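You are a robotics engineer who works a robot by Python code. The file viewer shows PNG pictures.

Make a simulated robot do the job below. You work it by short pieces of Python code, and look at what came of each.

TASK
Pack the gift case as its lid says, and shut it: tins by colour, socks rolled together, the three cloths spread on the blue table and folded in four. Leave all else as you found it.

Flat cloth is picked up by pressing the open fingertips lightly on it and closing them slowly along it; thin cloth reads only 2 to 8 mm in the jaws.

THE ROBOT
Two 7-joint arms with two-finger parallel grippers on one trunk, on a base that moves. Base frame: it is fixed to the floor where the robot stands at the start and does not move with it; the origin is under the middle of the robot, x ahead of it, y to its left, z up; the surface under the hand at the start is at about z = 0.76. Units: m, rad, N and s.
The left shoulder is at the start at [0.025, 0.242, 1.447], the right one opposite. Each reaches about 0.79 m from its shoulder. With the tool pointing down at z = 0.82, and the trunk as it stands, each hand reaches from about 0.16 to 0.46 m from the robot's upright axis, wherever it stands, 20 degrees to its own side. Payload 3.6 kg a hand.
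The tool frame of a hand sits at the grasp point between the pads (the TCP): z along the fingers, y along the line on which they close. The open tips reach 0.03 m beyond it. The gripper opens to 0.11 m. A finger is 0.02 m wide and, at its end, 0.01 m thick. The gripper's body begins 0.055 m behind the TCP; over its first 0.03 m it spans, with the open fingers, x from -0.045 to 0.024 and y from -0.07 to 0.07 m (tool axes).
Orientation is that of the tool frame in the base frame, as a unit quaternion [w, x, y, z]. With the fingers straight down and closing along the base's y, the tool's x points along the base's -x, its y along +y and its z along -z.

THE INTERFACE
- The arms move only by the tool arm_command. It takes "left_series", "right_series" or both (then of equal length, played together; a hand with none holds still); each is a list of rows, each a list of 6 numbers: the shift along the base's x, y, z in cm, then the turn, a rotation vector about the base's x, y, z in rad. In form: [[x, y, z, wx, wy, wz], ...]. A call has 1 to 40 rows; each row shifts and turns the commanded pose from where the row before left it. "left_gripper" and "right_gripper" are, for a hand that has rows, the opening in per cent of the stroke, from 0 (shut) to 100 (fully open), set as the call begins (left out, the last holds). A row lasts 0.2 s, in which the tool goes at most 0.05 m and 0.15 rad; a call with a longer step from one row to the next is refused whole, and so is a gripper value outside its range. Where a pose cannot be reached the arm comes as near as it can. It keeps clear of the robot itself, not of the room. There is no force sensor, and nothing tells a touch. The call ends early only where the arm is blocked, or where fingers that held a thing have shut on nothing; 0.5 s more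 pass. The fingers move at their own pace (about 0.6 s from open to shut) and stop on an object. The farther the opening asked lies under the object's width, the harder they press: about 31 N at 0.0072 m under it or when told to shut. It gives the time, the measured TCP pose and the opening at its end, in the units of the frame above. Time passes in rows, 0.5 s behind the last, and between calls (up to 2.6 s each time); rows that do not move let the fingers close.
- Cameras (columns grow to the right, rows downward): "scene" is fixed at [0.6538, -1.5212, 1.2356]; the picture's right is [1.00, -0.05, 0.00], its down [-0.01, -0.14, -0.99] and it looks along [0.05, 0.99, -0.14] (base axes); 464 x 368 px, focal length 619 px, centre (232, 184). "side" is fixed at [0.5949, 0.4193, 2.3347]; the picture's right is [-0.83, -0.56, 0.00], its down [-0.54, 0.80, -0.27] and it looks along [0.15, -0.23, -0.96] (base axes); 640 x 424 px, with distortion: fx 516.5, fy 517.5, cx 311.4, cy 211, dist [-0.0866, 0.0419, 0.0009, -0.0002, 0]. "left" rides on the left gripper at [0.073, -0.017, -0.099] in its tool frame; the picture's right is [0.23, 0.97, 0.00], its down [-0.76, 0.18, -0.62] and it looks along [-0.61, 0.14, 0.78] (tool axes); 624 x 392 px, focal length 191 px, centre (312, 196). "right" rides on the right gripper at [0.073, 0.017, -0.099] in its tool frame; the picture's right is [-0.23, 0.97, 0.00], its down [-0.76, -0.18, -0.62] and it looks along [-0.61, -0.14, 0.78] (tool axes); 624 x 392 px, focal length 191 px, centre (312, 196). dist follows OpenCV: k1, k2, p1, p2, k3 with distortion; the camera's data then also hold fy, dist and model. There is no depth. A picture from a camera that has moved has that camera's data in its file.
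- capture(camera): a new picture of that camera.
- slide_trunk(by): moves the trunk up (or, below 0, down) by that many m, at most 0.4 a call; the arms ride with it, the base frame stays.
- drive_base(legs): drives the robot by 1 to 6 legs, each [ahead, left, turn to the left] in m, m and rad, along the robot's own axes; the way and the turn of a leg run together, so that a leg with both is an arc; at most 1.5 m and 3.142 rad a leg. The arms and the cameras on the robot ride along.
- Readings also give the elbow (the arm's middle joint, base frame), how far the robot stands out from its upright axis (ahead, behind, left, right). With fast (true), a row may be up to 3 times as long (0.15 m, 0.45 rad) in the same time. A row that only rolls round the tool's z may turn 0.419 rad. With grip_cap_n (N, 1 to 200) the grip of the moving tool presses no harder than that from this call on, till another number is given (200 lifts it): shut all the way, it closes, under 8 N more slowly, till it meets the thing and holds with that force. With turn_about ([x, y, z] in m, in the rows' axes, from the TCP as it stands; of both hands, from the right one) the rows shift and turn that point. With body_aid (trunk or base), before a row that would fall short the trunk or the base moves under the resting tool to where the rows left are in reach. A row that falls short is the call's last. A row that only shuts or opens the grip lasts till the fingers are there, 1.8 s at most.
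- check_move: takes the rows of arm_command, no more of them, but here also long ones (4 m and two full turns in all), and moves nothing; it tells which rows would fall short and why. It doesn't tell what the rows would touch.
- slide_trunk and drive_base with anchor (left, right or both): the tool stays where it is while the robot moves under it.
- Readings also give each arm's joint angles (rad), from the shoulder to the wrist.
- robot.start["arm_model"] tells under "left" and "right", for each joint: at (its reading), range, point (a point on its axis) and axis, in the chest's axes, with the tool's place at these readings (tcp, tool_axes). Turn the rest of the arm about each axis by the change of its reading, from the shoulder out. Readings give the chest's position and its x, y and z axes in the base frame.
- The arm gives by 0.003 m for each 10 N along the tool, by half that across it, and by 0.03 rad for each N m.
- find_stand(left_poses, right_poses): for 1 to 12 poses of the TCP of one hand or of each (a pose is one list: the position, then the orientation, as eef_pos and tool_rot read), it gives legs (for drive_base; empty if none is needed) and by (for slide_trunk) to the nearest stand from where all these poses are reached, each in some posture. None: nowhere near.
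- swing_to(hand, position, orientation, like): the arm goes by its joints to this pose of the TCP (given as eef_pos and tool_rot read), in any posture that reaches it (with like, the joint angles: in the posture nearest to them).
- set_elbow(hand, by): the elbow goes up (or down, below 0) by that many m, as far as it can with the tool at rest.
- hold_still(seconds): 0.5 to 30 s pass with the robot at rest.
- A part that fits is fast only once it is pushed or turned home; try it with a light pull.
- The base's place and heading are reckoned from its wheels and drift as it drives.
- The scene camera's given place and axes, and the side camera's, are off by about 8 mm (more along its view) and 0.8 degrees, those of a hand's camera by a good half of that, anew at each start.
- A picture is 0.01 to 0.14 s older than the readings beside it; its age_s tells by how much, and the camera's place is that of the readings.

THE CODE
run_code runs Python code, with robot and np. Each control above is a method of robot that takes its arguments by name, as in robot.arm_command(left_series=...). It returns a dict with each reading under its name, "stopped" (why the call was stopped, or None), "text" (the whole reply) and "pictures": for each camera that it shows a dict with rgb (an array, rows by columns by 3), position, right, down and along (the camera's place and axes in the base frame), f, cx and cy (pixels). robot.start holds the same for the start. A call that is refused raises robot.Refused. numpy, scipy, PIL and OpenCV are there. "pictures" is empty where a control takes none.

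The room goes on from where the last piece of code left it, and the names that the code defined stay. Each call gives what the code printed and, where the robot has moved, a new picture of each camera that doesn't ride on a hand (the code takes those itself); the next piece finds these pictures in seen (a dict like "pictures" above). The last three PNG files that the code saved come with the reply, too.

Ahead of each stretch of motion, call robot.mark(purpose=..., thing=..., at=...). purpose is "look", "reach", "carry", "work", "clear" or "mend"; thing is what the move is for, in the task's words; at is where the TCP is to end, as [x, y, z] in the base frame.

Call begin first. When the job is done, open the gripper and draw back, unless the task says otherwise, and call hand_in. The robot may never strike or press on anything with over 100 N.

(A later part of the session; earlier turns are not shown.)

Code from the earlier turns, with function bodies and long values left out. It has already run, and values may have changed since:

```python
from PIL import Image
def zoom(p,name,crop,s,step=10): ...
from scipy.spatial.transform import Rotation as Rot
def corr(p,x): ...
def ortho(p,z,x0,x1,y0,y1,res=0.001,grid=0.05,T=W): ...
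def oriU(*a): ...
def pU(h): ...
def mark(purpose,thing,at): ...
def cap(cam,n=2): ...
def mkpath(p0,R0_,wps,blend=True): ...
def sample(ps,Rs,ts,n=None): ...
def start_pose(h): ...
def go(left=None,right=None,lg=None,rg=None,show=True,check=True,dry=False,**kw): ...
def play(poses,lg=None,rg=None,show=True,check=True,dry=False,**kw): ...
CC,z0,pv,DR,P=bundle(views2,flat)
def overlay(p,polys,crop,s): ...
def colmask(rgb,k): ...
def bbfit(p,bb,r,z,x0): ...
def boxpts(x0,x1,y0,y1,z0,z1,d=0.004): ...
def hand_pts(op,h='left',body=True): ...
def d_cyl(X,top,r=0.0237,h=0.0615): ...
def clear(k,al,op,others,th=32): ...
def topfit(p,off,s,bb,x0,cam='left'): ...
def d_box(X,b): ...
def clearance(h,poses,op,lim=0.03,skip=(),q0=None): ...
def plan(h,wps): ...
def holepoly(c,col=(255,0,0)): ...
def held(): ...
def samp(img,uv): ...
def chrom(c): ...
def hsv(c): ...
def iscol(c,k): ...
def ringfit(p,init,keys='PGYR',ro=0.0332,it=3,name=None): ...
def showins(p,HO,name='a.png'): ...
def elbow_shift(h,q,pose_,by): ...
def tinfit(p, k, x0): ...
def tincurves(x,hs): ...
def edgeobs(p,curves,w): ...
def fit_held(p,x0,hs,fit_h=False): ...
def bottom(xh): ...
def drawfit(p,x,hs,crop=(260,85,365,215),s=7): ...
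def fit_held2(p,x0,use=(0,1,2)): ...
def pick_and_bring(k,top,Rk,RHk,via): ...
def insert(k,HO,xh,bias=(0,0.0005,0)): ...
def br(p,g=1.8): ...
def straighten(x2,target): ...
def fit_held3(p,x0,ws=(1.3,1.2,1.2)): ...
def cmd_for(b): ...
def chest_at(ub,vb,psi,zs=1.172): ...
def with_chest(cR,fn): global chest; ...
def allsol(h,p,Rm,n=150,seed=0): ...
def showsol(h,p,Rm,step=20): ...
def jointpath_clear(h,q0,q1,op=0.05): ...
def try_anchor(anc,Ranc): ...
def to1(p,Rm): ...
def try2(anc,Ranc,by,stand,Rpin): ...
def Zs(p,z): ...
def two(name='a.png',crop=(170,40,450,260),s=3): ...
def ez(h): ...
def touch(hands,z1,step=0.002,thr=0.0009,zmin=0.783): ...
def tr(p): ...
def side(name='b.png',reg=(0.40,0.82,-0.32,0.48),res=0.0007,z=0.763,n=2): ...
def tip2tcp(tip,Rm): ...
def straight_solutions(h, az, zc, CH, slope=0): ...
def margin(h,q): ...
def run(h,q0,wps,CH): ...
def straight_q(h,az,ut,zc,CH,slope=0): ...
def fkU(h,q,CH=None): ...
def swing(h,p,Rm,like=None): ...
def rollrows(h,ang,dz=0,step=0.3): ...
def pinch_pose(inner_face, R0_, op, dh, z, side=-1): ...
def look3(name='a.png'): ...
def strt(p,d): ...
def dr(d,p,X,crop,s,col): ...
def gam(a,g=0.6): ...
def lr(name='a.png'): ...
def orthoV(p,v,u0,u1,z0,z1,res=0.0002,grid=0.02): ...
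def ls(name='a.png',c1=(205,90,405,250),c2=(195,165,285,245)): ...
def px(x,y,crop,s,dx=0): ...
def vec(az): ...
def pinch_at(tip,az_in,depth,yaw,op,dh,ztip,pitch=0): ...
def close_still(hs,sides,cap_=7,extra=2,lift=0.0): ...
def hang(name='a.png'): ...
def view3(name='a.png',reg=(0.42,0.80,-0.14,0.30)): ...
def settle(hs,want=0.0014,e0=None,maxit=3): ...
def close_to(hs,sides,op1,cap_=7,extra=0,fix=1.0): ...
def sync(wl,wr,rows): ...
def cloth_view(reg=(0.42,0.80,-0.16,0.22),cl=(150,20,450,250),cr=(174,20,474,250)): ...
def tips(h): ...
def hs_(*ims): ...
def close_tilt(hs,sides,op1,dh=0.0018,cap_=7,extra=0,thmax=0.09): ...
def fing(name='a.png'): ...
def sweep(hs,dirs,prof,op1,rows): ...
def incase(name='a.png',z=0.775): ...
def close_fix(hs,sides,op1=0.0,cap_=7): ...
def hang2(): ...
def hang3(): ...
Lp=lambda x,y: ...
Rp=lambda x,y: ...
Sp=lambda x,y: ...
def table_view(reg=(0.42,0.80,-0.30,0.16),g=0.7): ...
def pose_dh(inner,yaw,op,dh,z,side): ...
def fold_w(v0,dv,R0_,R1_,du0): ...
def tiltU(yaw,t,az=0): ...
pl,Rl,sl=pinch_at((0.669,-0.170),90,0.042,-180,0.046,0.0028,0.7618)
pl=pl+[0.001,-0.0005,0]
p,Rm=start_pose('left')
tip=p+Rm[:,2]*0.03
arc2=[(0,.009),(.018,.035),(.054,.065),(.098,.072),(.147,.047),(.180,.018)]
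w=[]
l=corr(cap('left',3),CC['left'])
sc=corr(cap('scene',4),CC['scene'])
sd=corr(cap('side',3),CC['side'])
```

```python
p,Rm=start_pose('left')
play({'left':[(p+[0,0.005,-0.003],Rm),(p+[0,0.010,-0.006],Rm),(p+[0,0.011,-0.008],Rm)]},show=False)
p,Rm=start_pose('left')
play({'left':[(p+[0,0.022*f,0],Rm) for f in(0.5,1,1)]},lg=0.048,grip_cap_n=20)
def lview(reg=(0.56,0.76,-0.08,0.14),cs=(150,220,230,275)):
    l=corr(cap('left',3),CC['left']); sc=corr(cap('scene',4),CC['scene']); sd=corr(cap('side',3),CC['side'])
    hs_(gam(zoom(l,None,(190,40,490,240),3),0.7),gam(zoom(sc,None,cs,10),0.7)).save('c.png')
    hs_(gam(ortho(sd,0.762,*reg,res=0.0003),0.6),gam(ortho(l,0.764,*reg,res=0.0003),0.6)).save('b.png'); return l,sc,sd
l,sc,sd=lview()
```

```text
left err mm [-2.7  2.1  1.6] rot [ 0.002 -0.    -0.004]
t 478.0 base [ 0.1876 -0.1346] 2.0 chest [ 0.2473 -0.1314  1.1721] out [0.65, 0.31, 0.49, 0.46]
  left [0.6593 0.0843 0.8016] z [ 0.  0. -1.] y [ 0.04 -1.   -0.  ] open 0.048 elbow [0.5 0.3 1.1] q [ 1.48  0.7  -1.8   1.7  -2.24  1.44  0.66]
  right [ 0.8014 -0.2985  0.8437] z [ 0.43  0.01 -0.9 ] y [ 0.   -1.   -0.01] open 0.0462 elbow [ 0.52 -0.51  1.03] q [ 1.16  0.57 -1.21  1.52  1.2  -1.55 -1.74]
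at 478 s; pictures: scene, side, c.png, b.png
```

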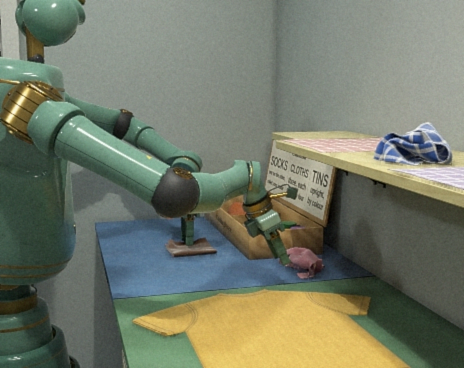

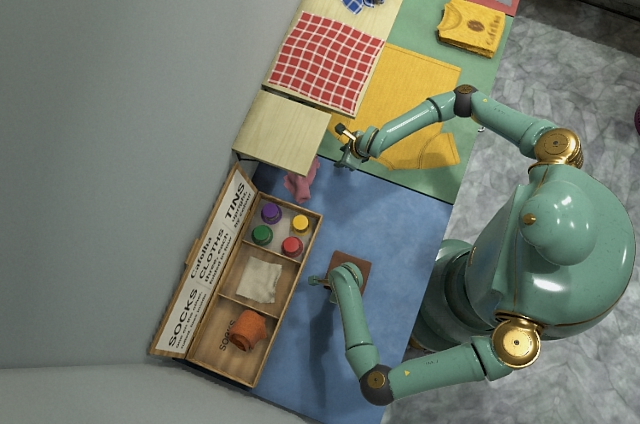

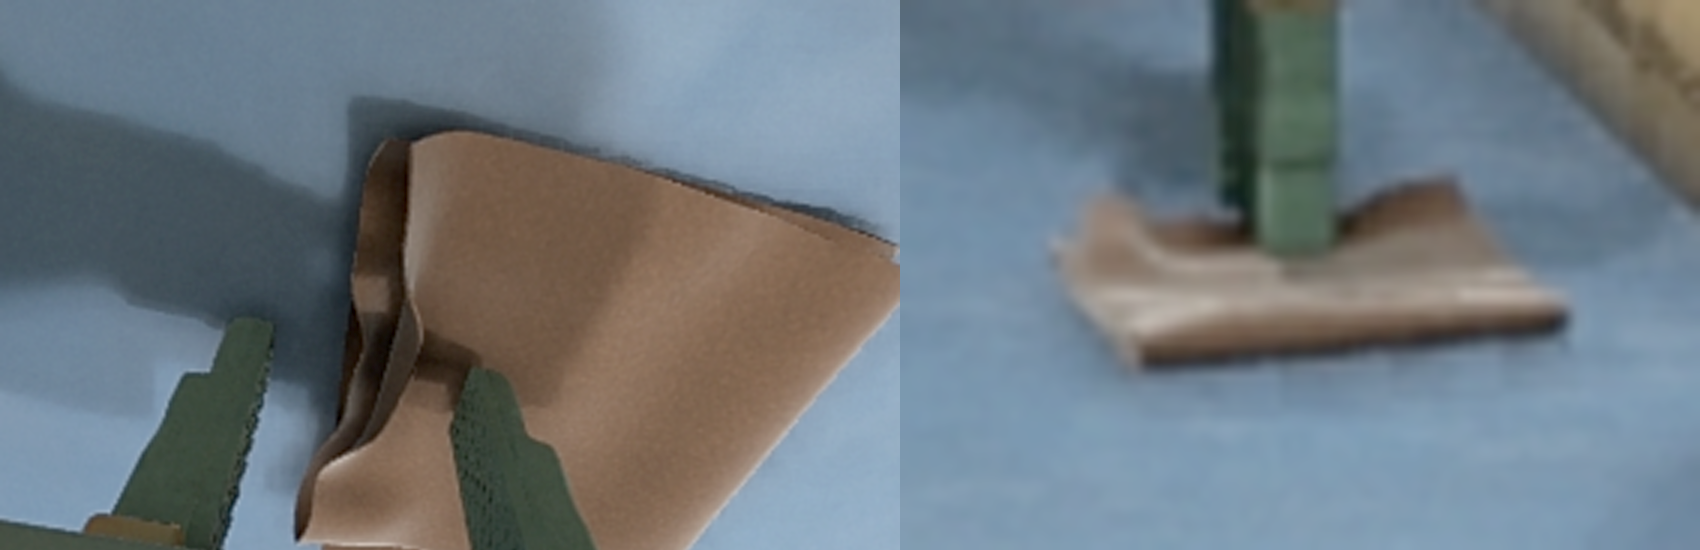

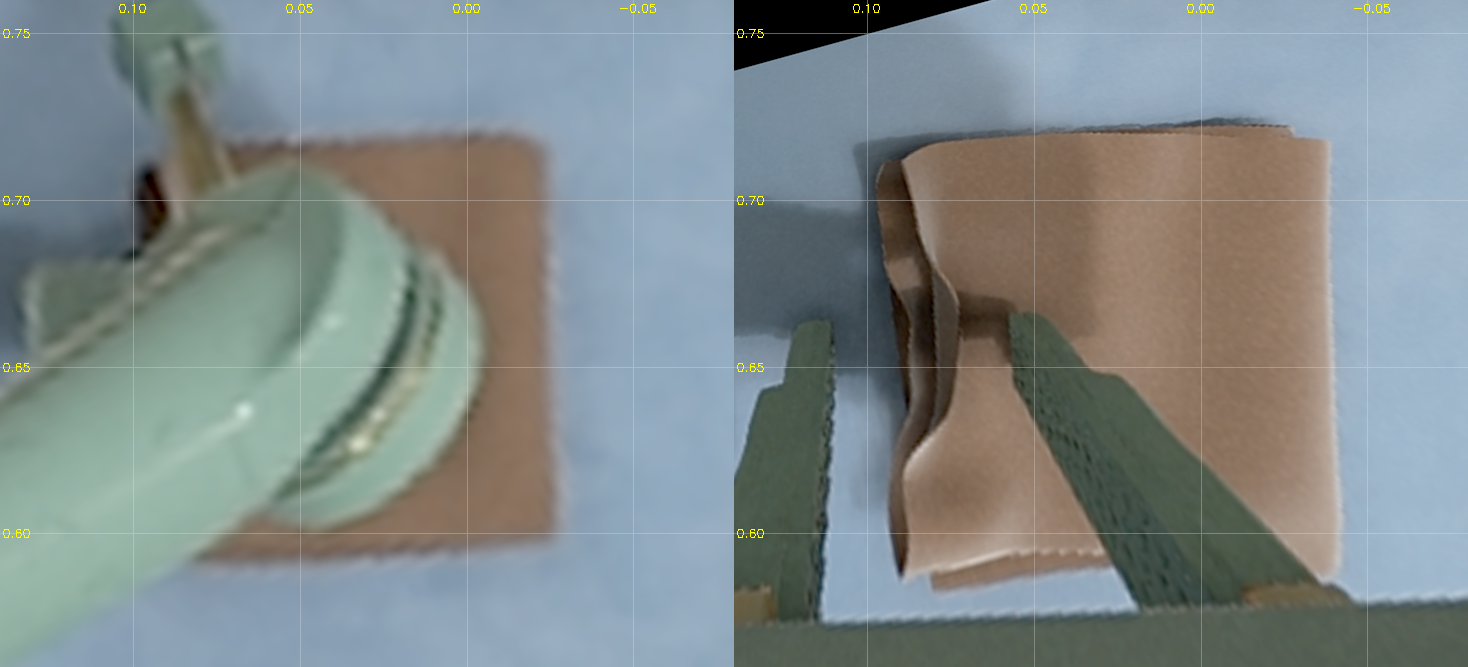

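```python
pl,Rl,sl=pinch_at((0.659,0.091),-88,0.052,-178,0.056,0.0026,0.7622); print(pl,sl)
pl=pl+[0.002,-0.001,0]
mark('reach','brown cloth',pl)
p,Rm=start_pose('left')
go(left=[(p+[0,-0.005,0.008],Rl,0.008),(pl+[0,0,0.015],Rl,0.008),(pl+[0,0,0.005],Rl,0.006),(pl,Rl,0.003)],lg=0.056,show=False)
print(ez('left'),pU('left'))
settle(['left'],want=0.0025,e0={'left':0.0008})
l,sc,sd=lview()
```

```text
[0.6598 0.0681 0.7911] 1
0.0019925253216340755 [0.6589 0.0687 0.7931]
give mm {'left': np.float64(1.2)}
give mm {'left': np.float64(2.4)}
at 480 s; pictures: scene, side, c.png, b.png
```

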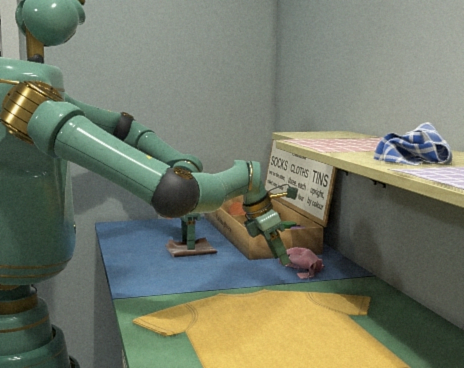

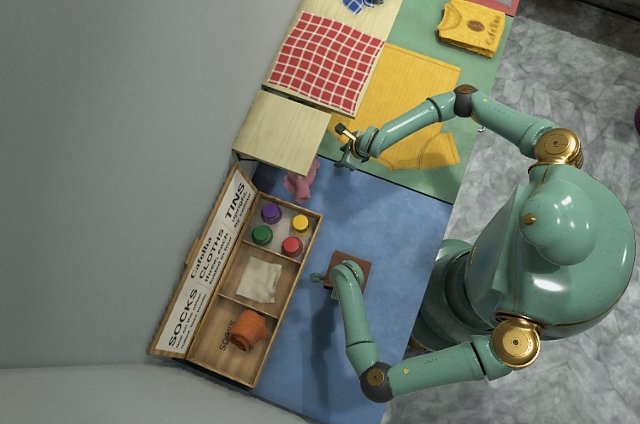

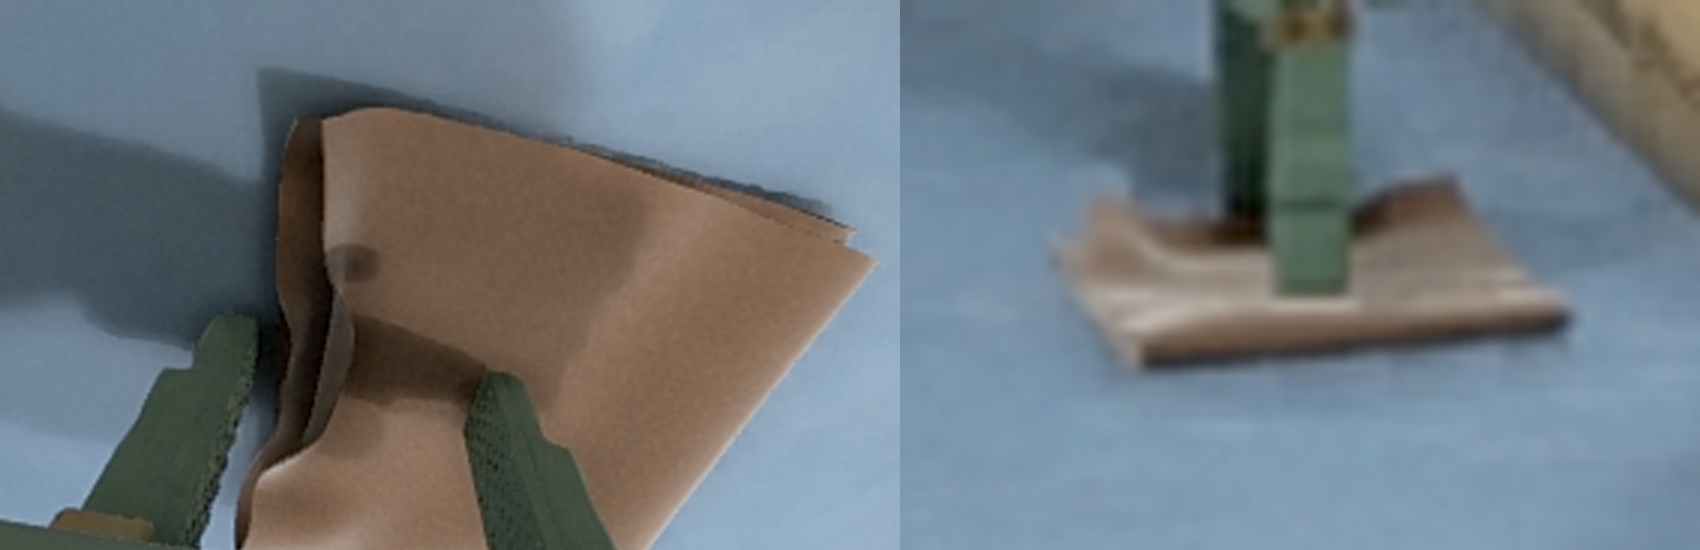

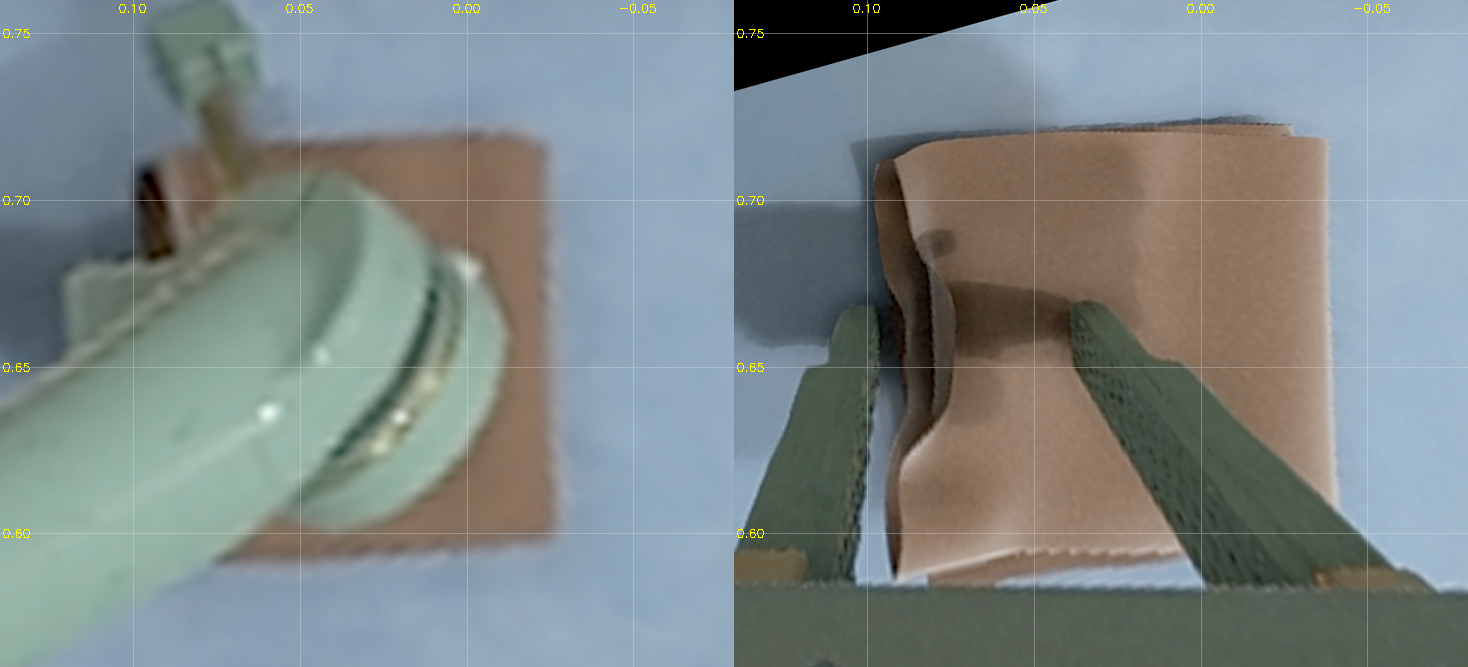

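```python
close_tilt(['left'],{'left':sl},0.032,0.0026)
l,sc,sd=lview()
```

```text
left err mm [-2.5  2.6  2.9] rot [ 0.001 -0.     0.007]
t 481.9 base [ 0.1876 -0.1346] 2.0 chest [ 0.247  -0.1312  1.1721] out [0.65, 0.31, 0.48, 0.46]
  left [0.6597 0.0583 0.7928] z [ 0.   -0.06 -1.  ] y [ 0.04 -1.    0.06] open 0.0297 elbow [0.5  0.29 1.09] q [ 1.44  0.66 -1.76  1.68 -2.23  1.4   0.69]
  right [ 0.8012 -0.2984  0.8438] z [ 0.43  0.01 -0.9 ] y [ 0.   -1.   -0.01] open 0.0462 elbow [ 0.52 -0.51  1.03] q [ 1.16  0.57 -1.21  1.52  1.2  -1.55 -1.74]
at 482 s; pictures: scene, side, c.png, b.png
```

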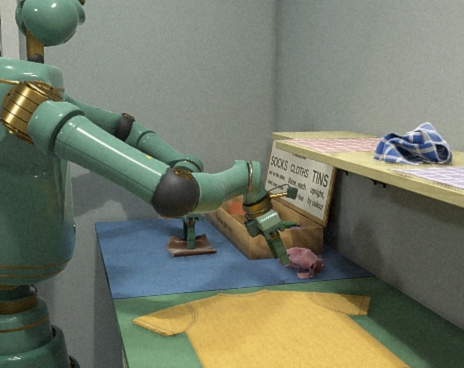

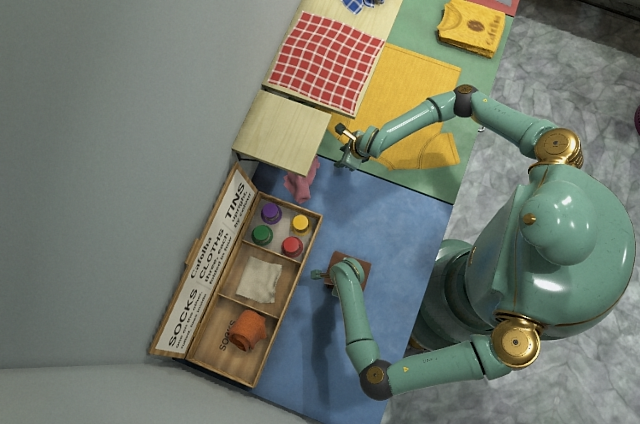

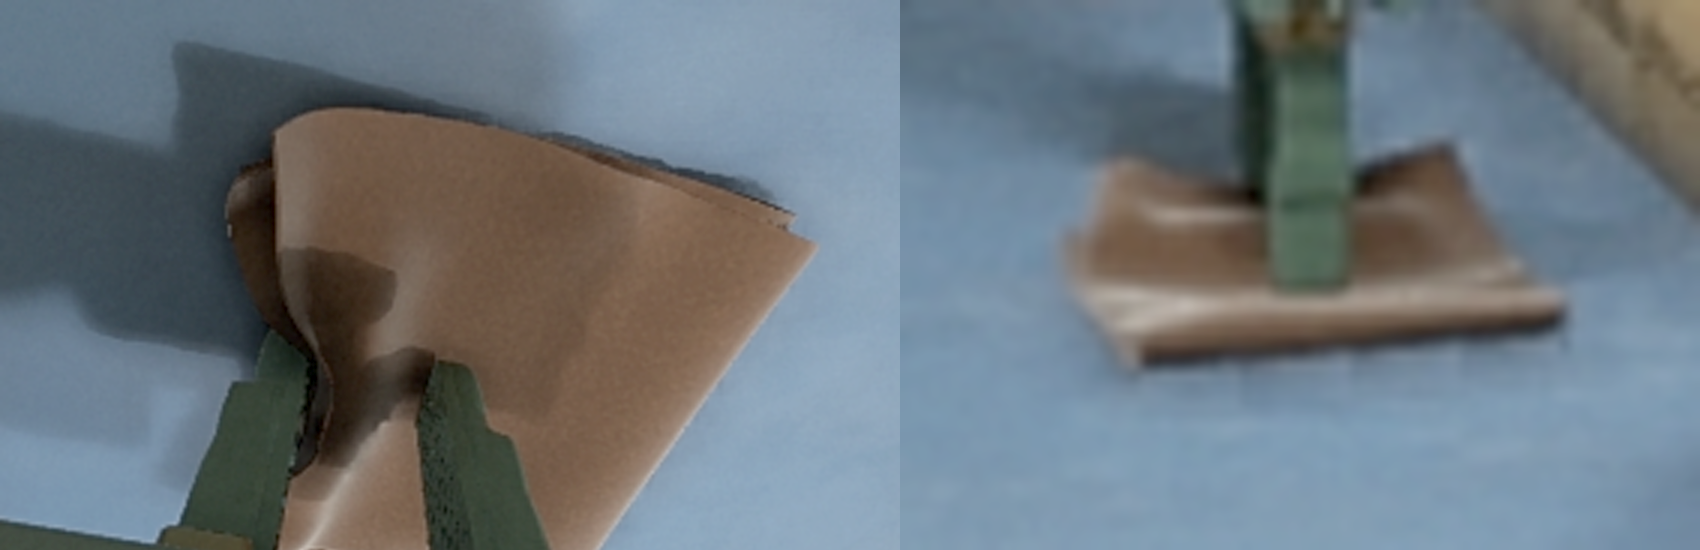

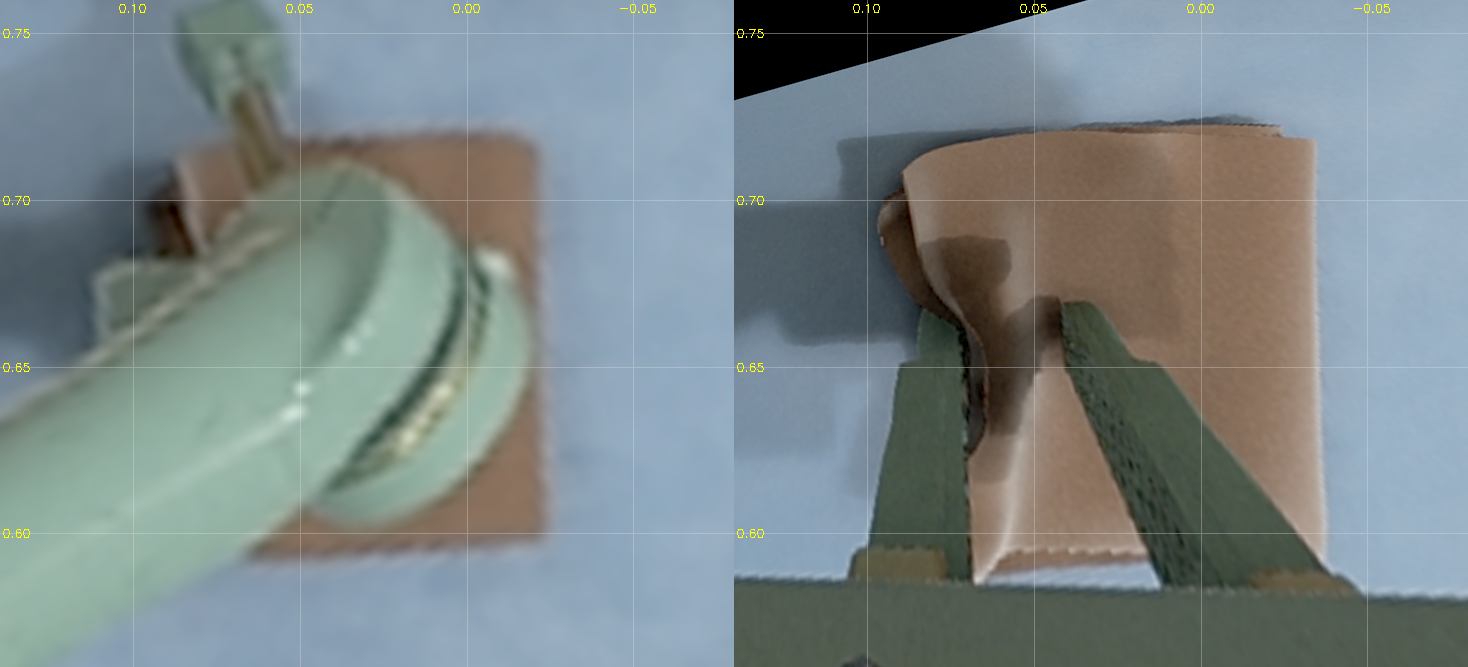

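```python
close_tilt(['left'],{'left':sl},0.0,0.0026)
l,sc,sd=lview()
wc=[([0.662,0.05,0.86],oriU(-178,0,0)),([0.69,0.085,0.965],oriU(-145,0,0)),([0.76,0.125,0.99],oriU(-105,0,10)),([0.87,0.141,0.982],oriU(-90,0,28)),([0.915,0.141,0.925],oriU(-90,0,34))]
Pc=sample(*mkpath(*start_pose('left'),wc)); print(len(Pc)); play({'left':Pc},dry=True); c=clearance('left',Pc,0.01); print(np.array([x[2][3] for x in c[::3]]).round(2))
```

```text
left err mm [-2.5  2.   2.8] rot [-0.001 -0.005  0.001]
t 484.4 base [ 0.1876 -0.1346] 2.0 chest [ 0.2472 -0.1313  1.1721] out [0.65, 0.31, 0.48, 0.46]
  left [0.6601 0.0464 0.7933] z [ 0.01 -0.09 -1.  ] y [ 0.04 -1.    0.09] open 0.0054 elbow [0.5  0.29 1.08] q [ 1.42  0.65 -1.74  1.68 -2.22  1.38  0.7 ]
  right [ 0.8013 -0.2985  0.8437] z [ 0.43  0.01 -0.9 ] y [ 0.   -1.   -0.01] open 0.0462 elbow [ 0.52 -0.51  1.03] q [ 1.16  0.57 -1.21  1.52  1.2  -1.55 -1.74]
17
CHECK 17 rows: every row is in reach
left 17 rows; ik err 0.0001 end q [ 1.48  0.47 -1.36  0.97 -2.41  1.16  1.79] elbow [0.54 0.24 1.1 ] {}
[[0.51 0.29 1.11]
 [0.51 0.3  1.15]
 [0.5  0.31 1.17]
 [0.5  0.31 1.17]
 [0.51 0.3  1.16]
 [0.53 0.26 1.12]]
at 484 s; pictures: scene, side, c.png, b.png
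```

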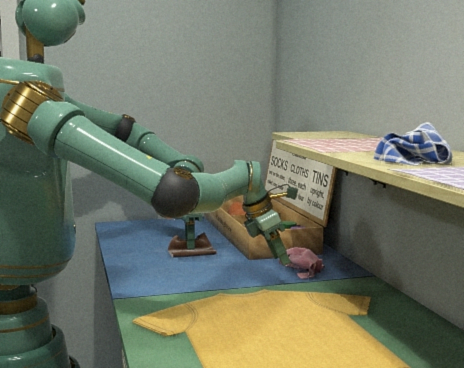

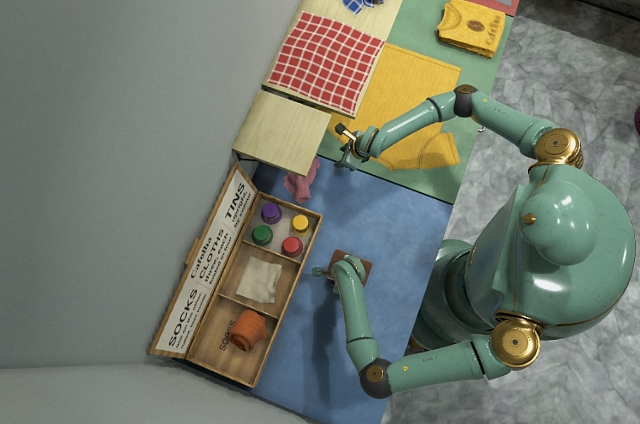

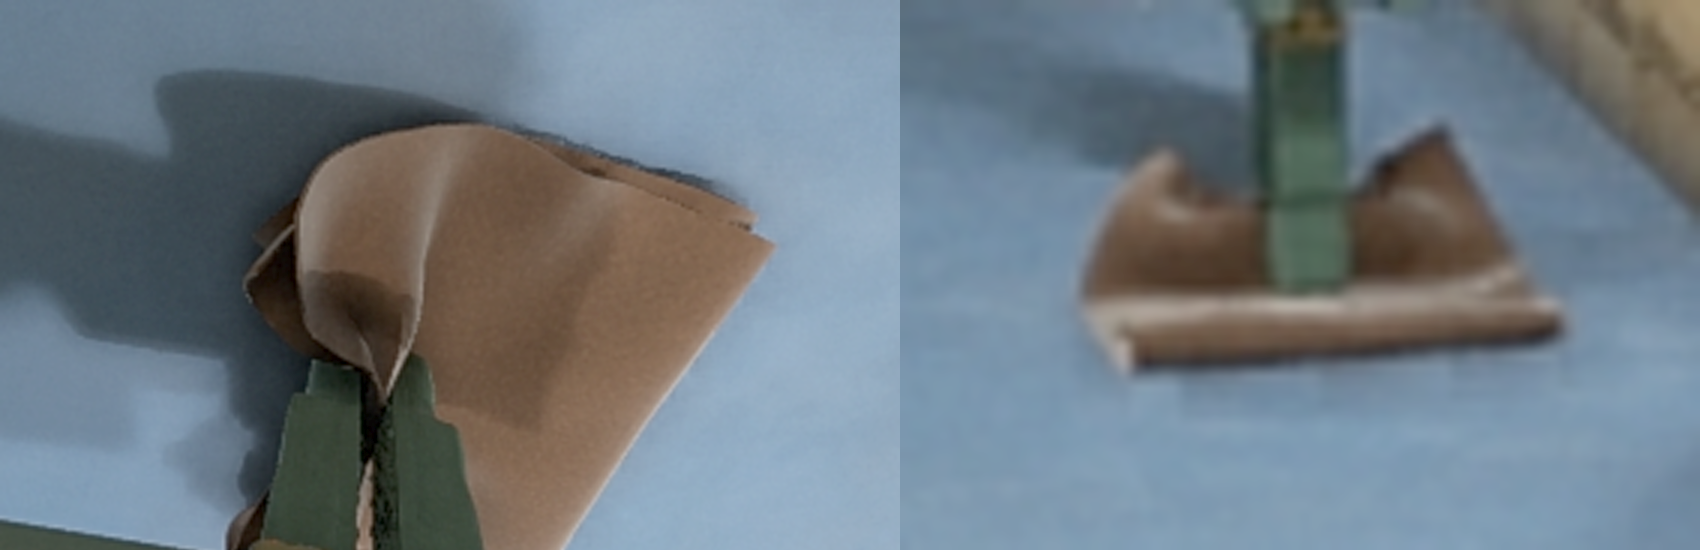

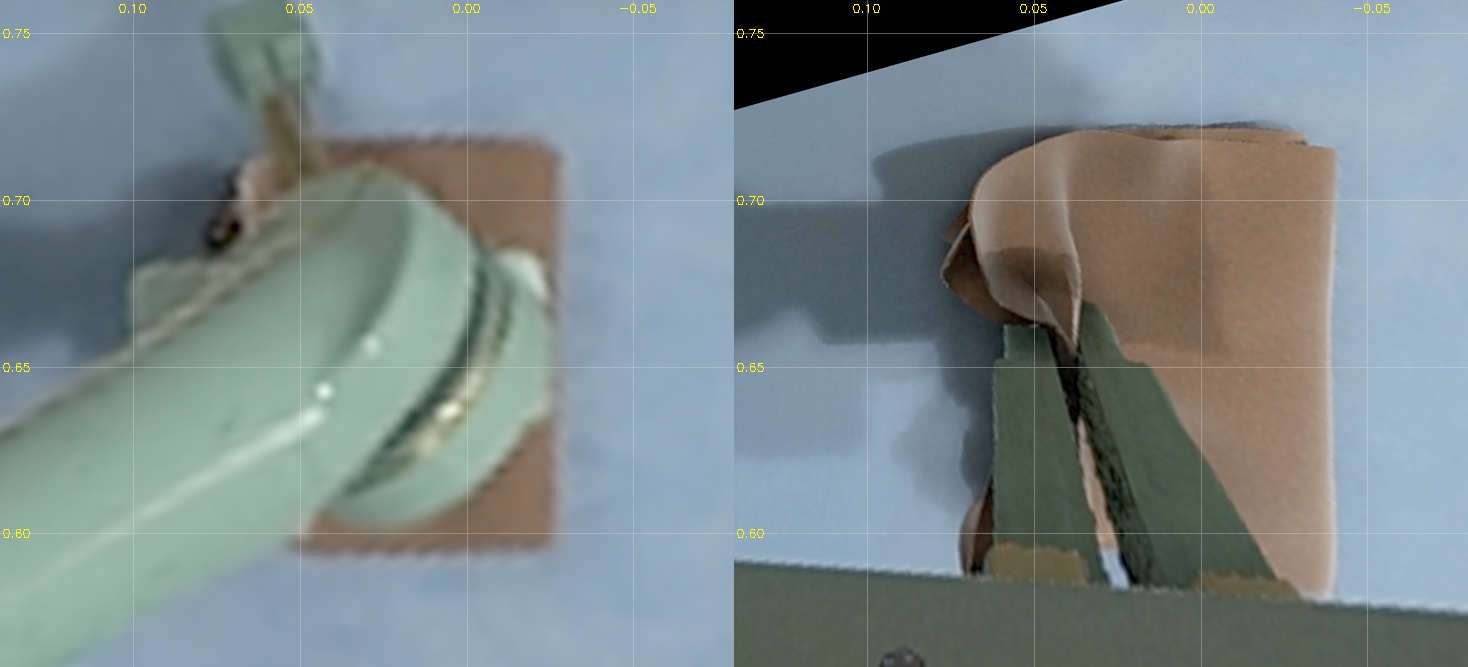

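```python
mark('carry','brown cloth',[0.86,0.141,0.825])
wc=[([0.661,0.044,0.83],oriU(-178,0,0),0.014),([0.668,0.052,0.89],oriU(-168,0,0),0.025),([0.69,0.085,0.965],oriU(-145,0,0)),([0.76,0.125,0.99],oriU(-105,0,10)),([0.87,0.141,0.982],oriU(-90,0,28)),([0.915,0.141,0.925],oriU(-90,0,34))]
Pc=sample(*mkpath(*start_pose('left'),wc)); print(len(Pc))
play({'left':Pc[:9]},lg=0.0,grip_cap_n=10)
l=corr(cap('left',3),CC['left']); sc=corr(cap('scene',4),CC['scene'])
hs_(gam(zoom(l,None,(170,20,490,240),3),0.7),gam(zoom(sc,None,(150,160,250,260),7),0.7)).save('c.png')
```

```text
19
left err mm [-3.   1.2  0.8] rot [-0.    -0.001 -0.004]
t 486.7 base [ 0.1876 -0.1346] 2.0 chest [ 0.2478 -0.1316  1.1709] out [0.65, 0.31, 0.5, 0.46]
  left [0.6933 0.0898 0.9681] z [ 0.01 -0.01 -1.  ] y [ 0.62 -0.78  0.02] open 0.0048 elbow [0.5  0.31 1.18] q [ 1.78  0.74 -1.66  1.74 -2.12  1.8   1.06]
  right [ 0.8014 -0.2983  0.8436] z [ 0.43  0.01 -0.9 ] y [ 0.   -1.   -0.01] open 0.0462 elbow [ 0.52 -0.51  1.03] q [ 1.17  0.57 -1.21  1.52  1.21 -1.55 -1.74]
at 487 s; pictures: scene, side, c.png
```

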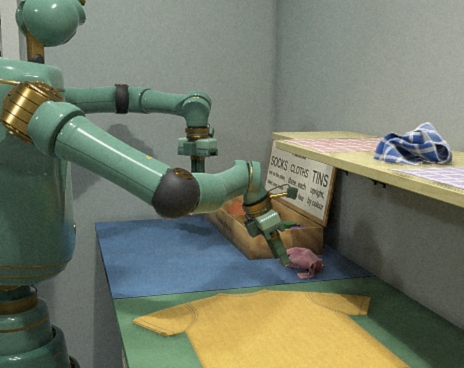

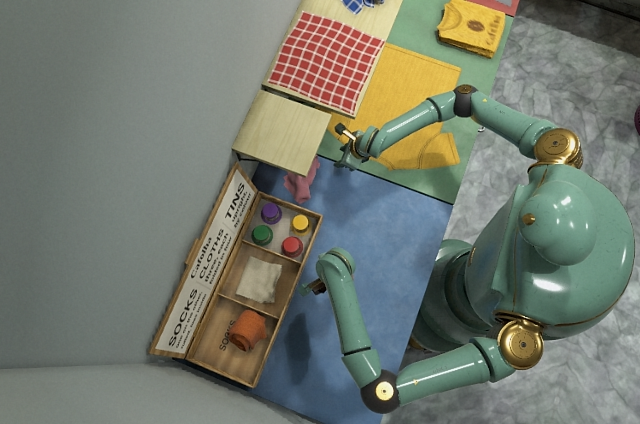

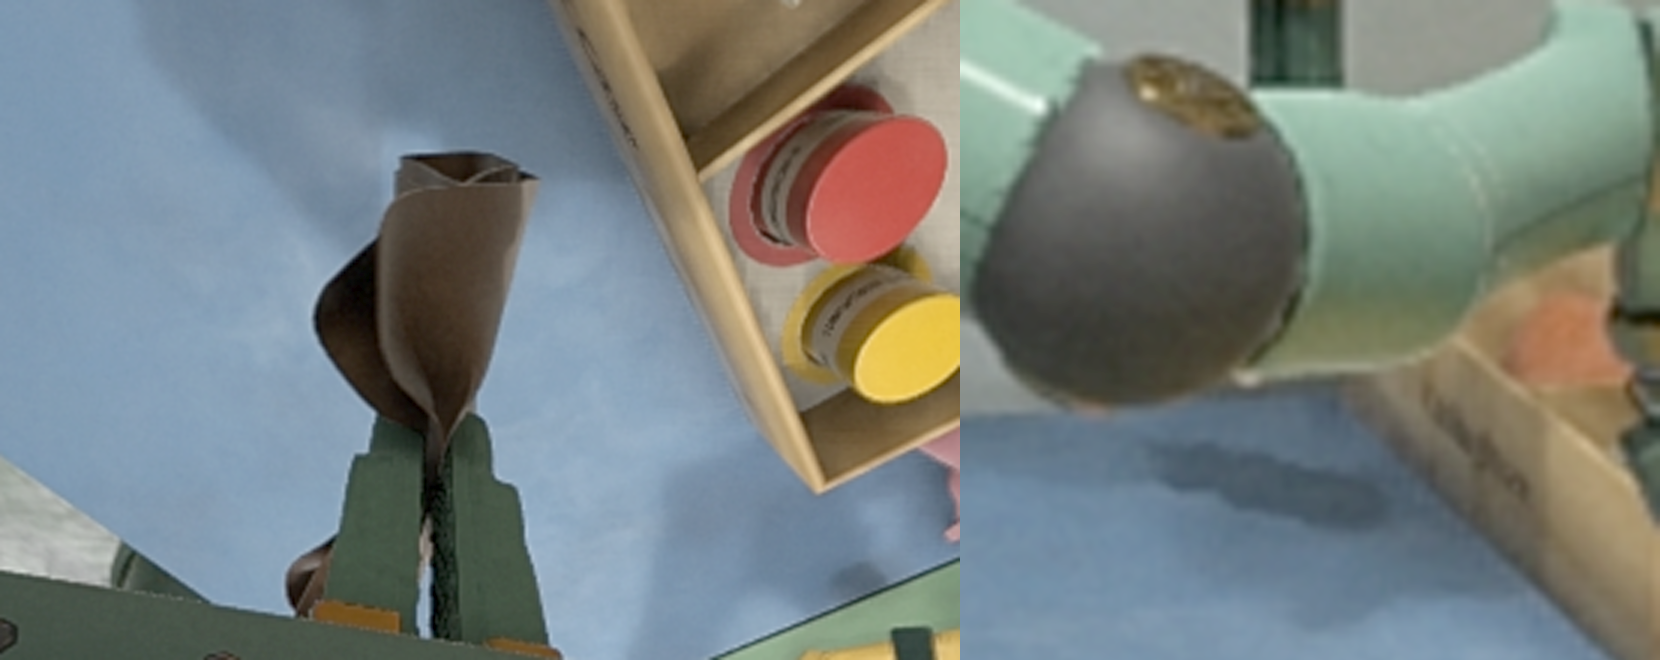

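```python
play({'left':Pc[9:]})
l=corr(cap('left',3),CC['left']); sc=corr(cap('scene',4),CC['scene']); sd=corr(cap('side',3),CC['side'])
hs_(gam(zoom(l,None,(130,0,490,260),3),0.7),gam(zoom(sd,None,(215,235,315,335),8),0.7)).save('c.png')
```

```text
left err mm [-3.5  2.   0.4] rot [-0.001 -0.003  0.007]
t 489.9 base [ 0.1876 -0.1346] 2.0 chest [ 0.2476 -0.1314  1.1711] out [0.76, 0.31, 0.43, 0.46]
  left [0.9115 0.143  0.9254] z [ 0.56  0.   -0.83] y [0.83 0.01 0.56] open 0.0048 elbow [0.53 0.24 1.1 ] q [ 1.49  0.5  -1.37  1.01 -2.42  1.17  1.82]
  right [ 0.8014 -0.2982  0.8439] z [ 0.43  0.01 -0.9 ] y [ 0.   -1.   -0.01] open 0.0462 elbow [ 0.52 -0.51  1.03] q [ 1.17  0.57 -1.21  1.52  1.21 -1.55 -1.74]
at 490 s; pictures: scene, side, c.png
```

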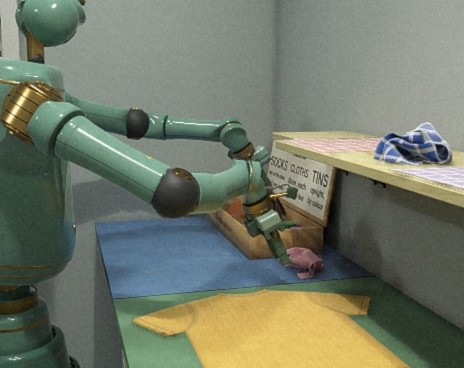

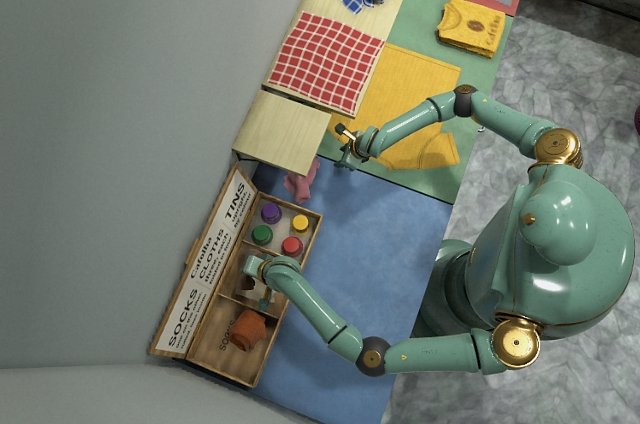

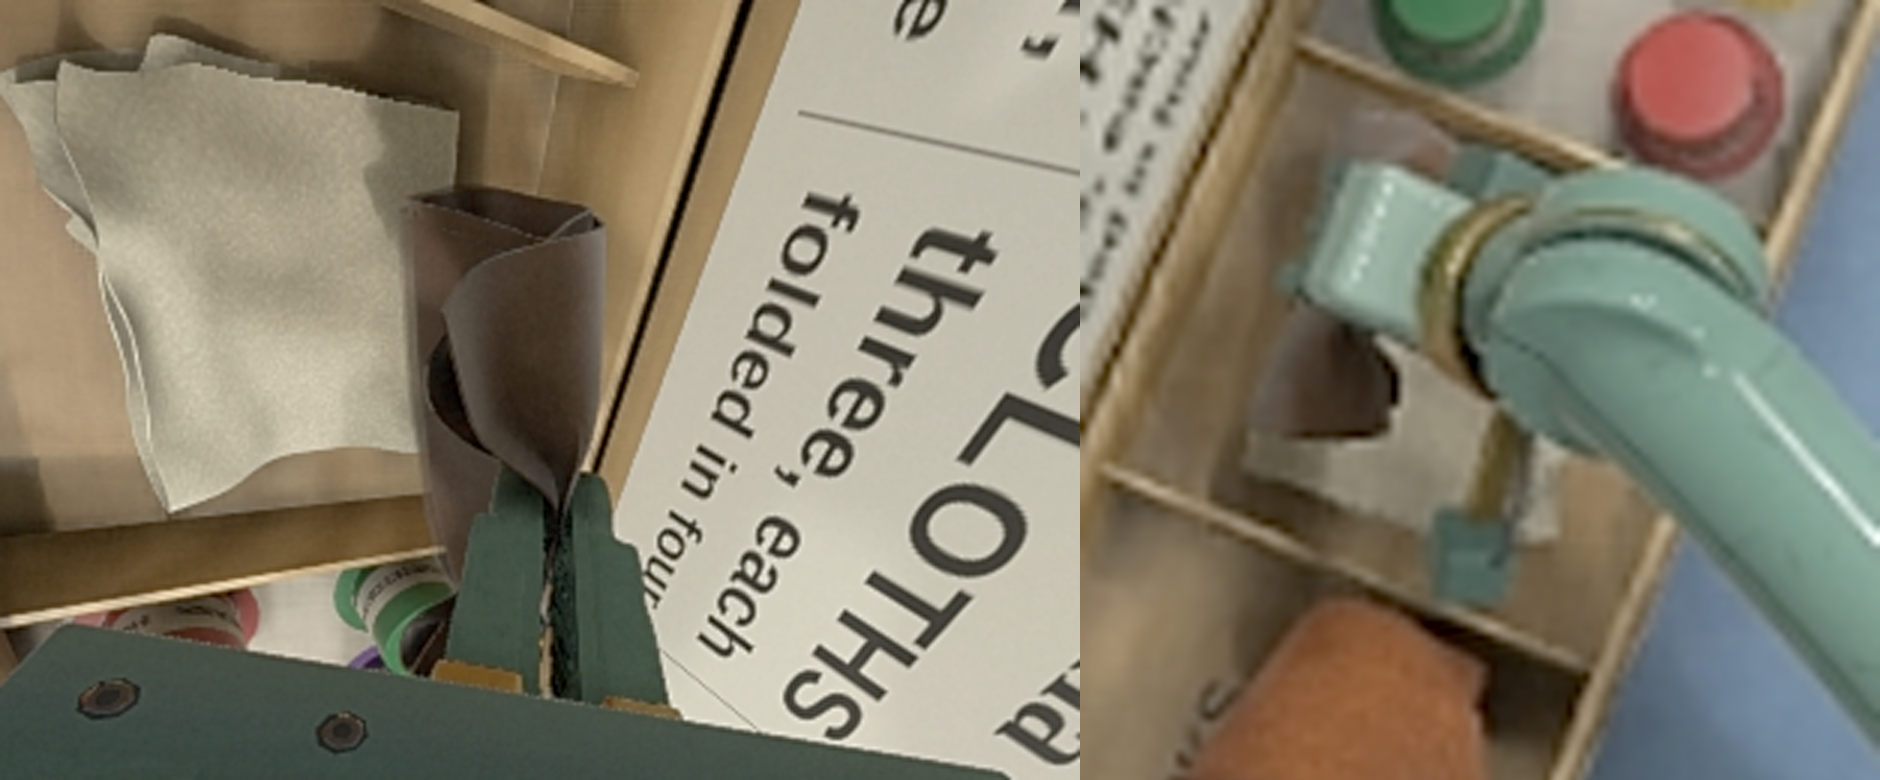

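```python
go(left=[([0.912,0.141,0.878],oriU(-90,0,32),0.02),([0.888,0.141,0.841],oriU(-90,0,23),0.012),([0.872,0.141,0.822],oriU(-90,0,17),0.01)])
def cview():
    l=corr(cap('left',3),CC['left']); sd=corr(cap('side',3),CC['side'])
    hs_(gam(zoom(l,None,(130,0,490,260),3),0.7),gam(zoom(sd,None,(215,235,315,335),8),0.7)).save('c.png'); return l,sd
l,sd=cview()
```

```text
left err mm [-3.6  1.4  1. ] rot [ 0.005 -0.004  0.001]
t 492.7 base [ 0.1876 -0.1346] 2.0 chest [ 0.2475 -0.1315  1.1711] out [0.73, 0.31, 0.4, 0.46]
  left [0.8684 0.1424 0.823 ] z [ 0.3   0.   -0.96] y [ 0.96 -0.    0.3 ] open 0.0048 elbow [0.54 0.21 1.07] q [ 1.39  0.39 -1.41  0.77 -2.29  1.28  1.61]
  right [ 0.8014 -0.2983  0.8438] z [ 0.43  0.01 -0.9 ] y [ 0.   -1.   -0.01] open 0.0462 elbow [ 0.52 -0.51  1.03] q [ 1.17  0.57 -1.21  1.52  1.21 -1.55 -1.74]
at 493 s; pictures: scene, side, c.png
```

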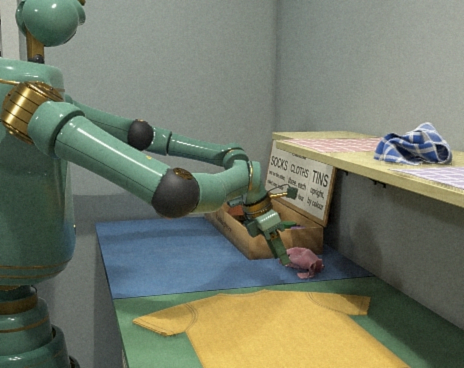

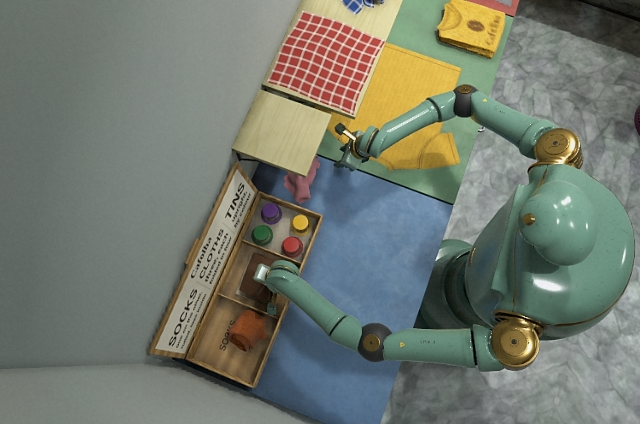

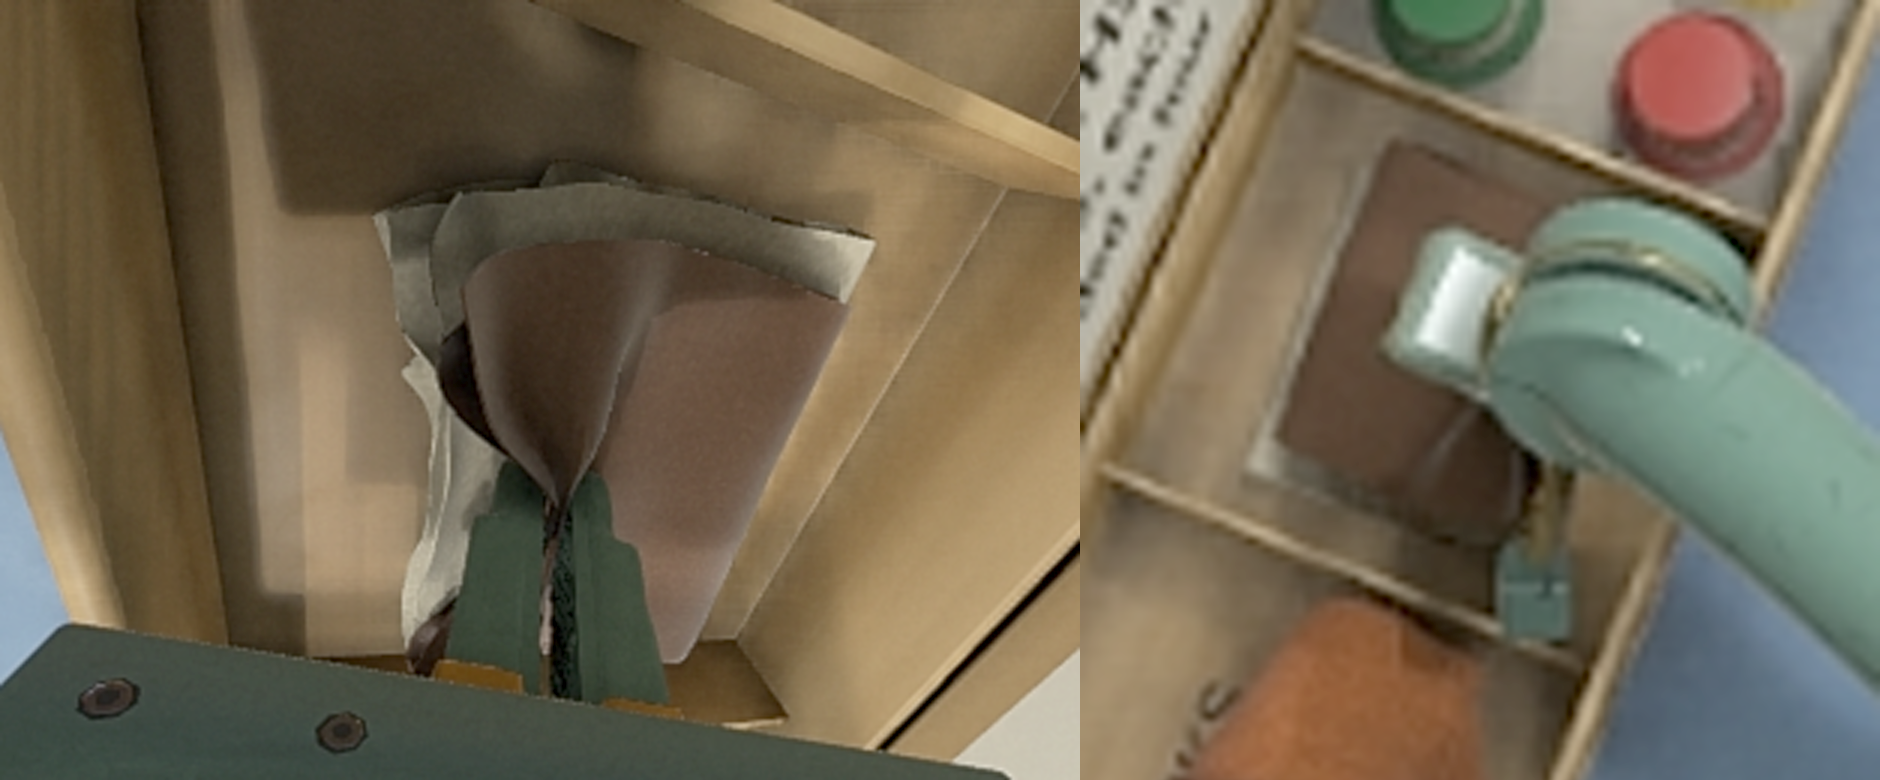

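```python
mark('clear','brown cloth',[0.82,0.141,0.90])
play({'left':[(np.array(p),oriU(-90,0,r)) for p,r in[([0.864,0.141,0.821],14),([0.856,0.141,0.820],11),([0.850,0.141,0.820],9),([0.845,0.141,0.822],8),([0.844,0.141,0.832],8),([0.843,0.141,0.850],8),([0.842,0.141,0.872],8),([0.836,0.141,0.895],7)]]},lg=0.04,grip_cap_n=20)
l,sd=cview()
```

```text
left err mm [-3.9  1.5  0.4] rot [ 0.002 -0.005 -0.   ]
t 494.8 base [ 0.1876 -0.1346] 2.0 chest [ 0.2477 -0.1317  1.171 ] out [0.7, 0.31, 0.43, 0.46]
  left [0.8321 0.1425 0.8954] z [ 0.13  0.   -0.99] y [ 0.99 -0.    0.13] open 0.0396 elbow [0.54 0.24 1.12] q [ 1.55  0.49 -1.49  0.98 -2.25  1.62  1.55]
  right [ 0.8015 -0.2985  0.8435] z [ 0.43  0.01 -0.9 ] y [ 0.   -1.   -0.01] open 0.0462 elbow [ 0.52 -0.51  1.03] q [ 1.17  0.57 -1.21  1.52  1.2  -1.55 -1.74]
at 495 s; pictures: scene, side, c.png
```

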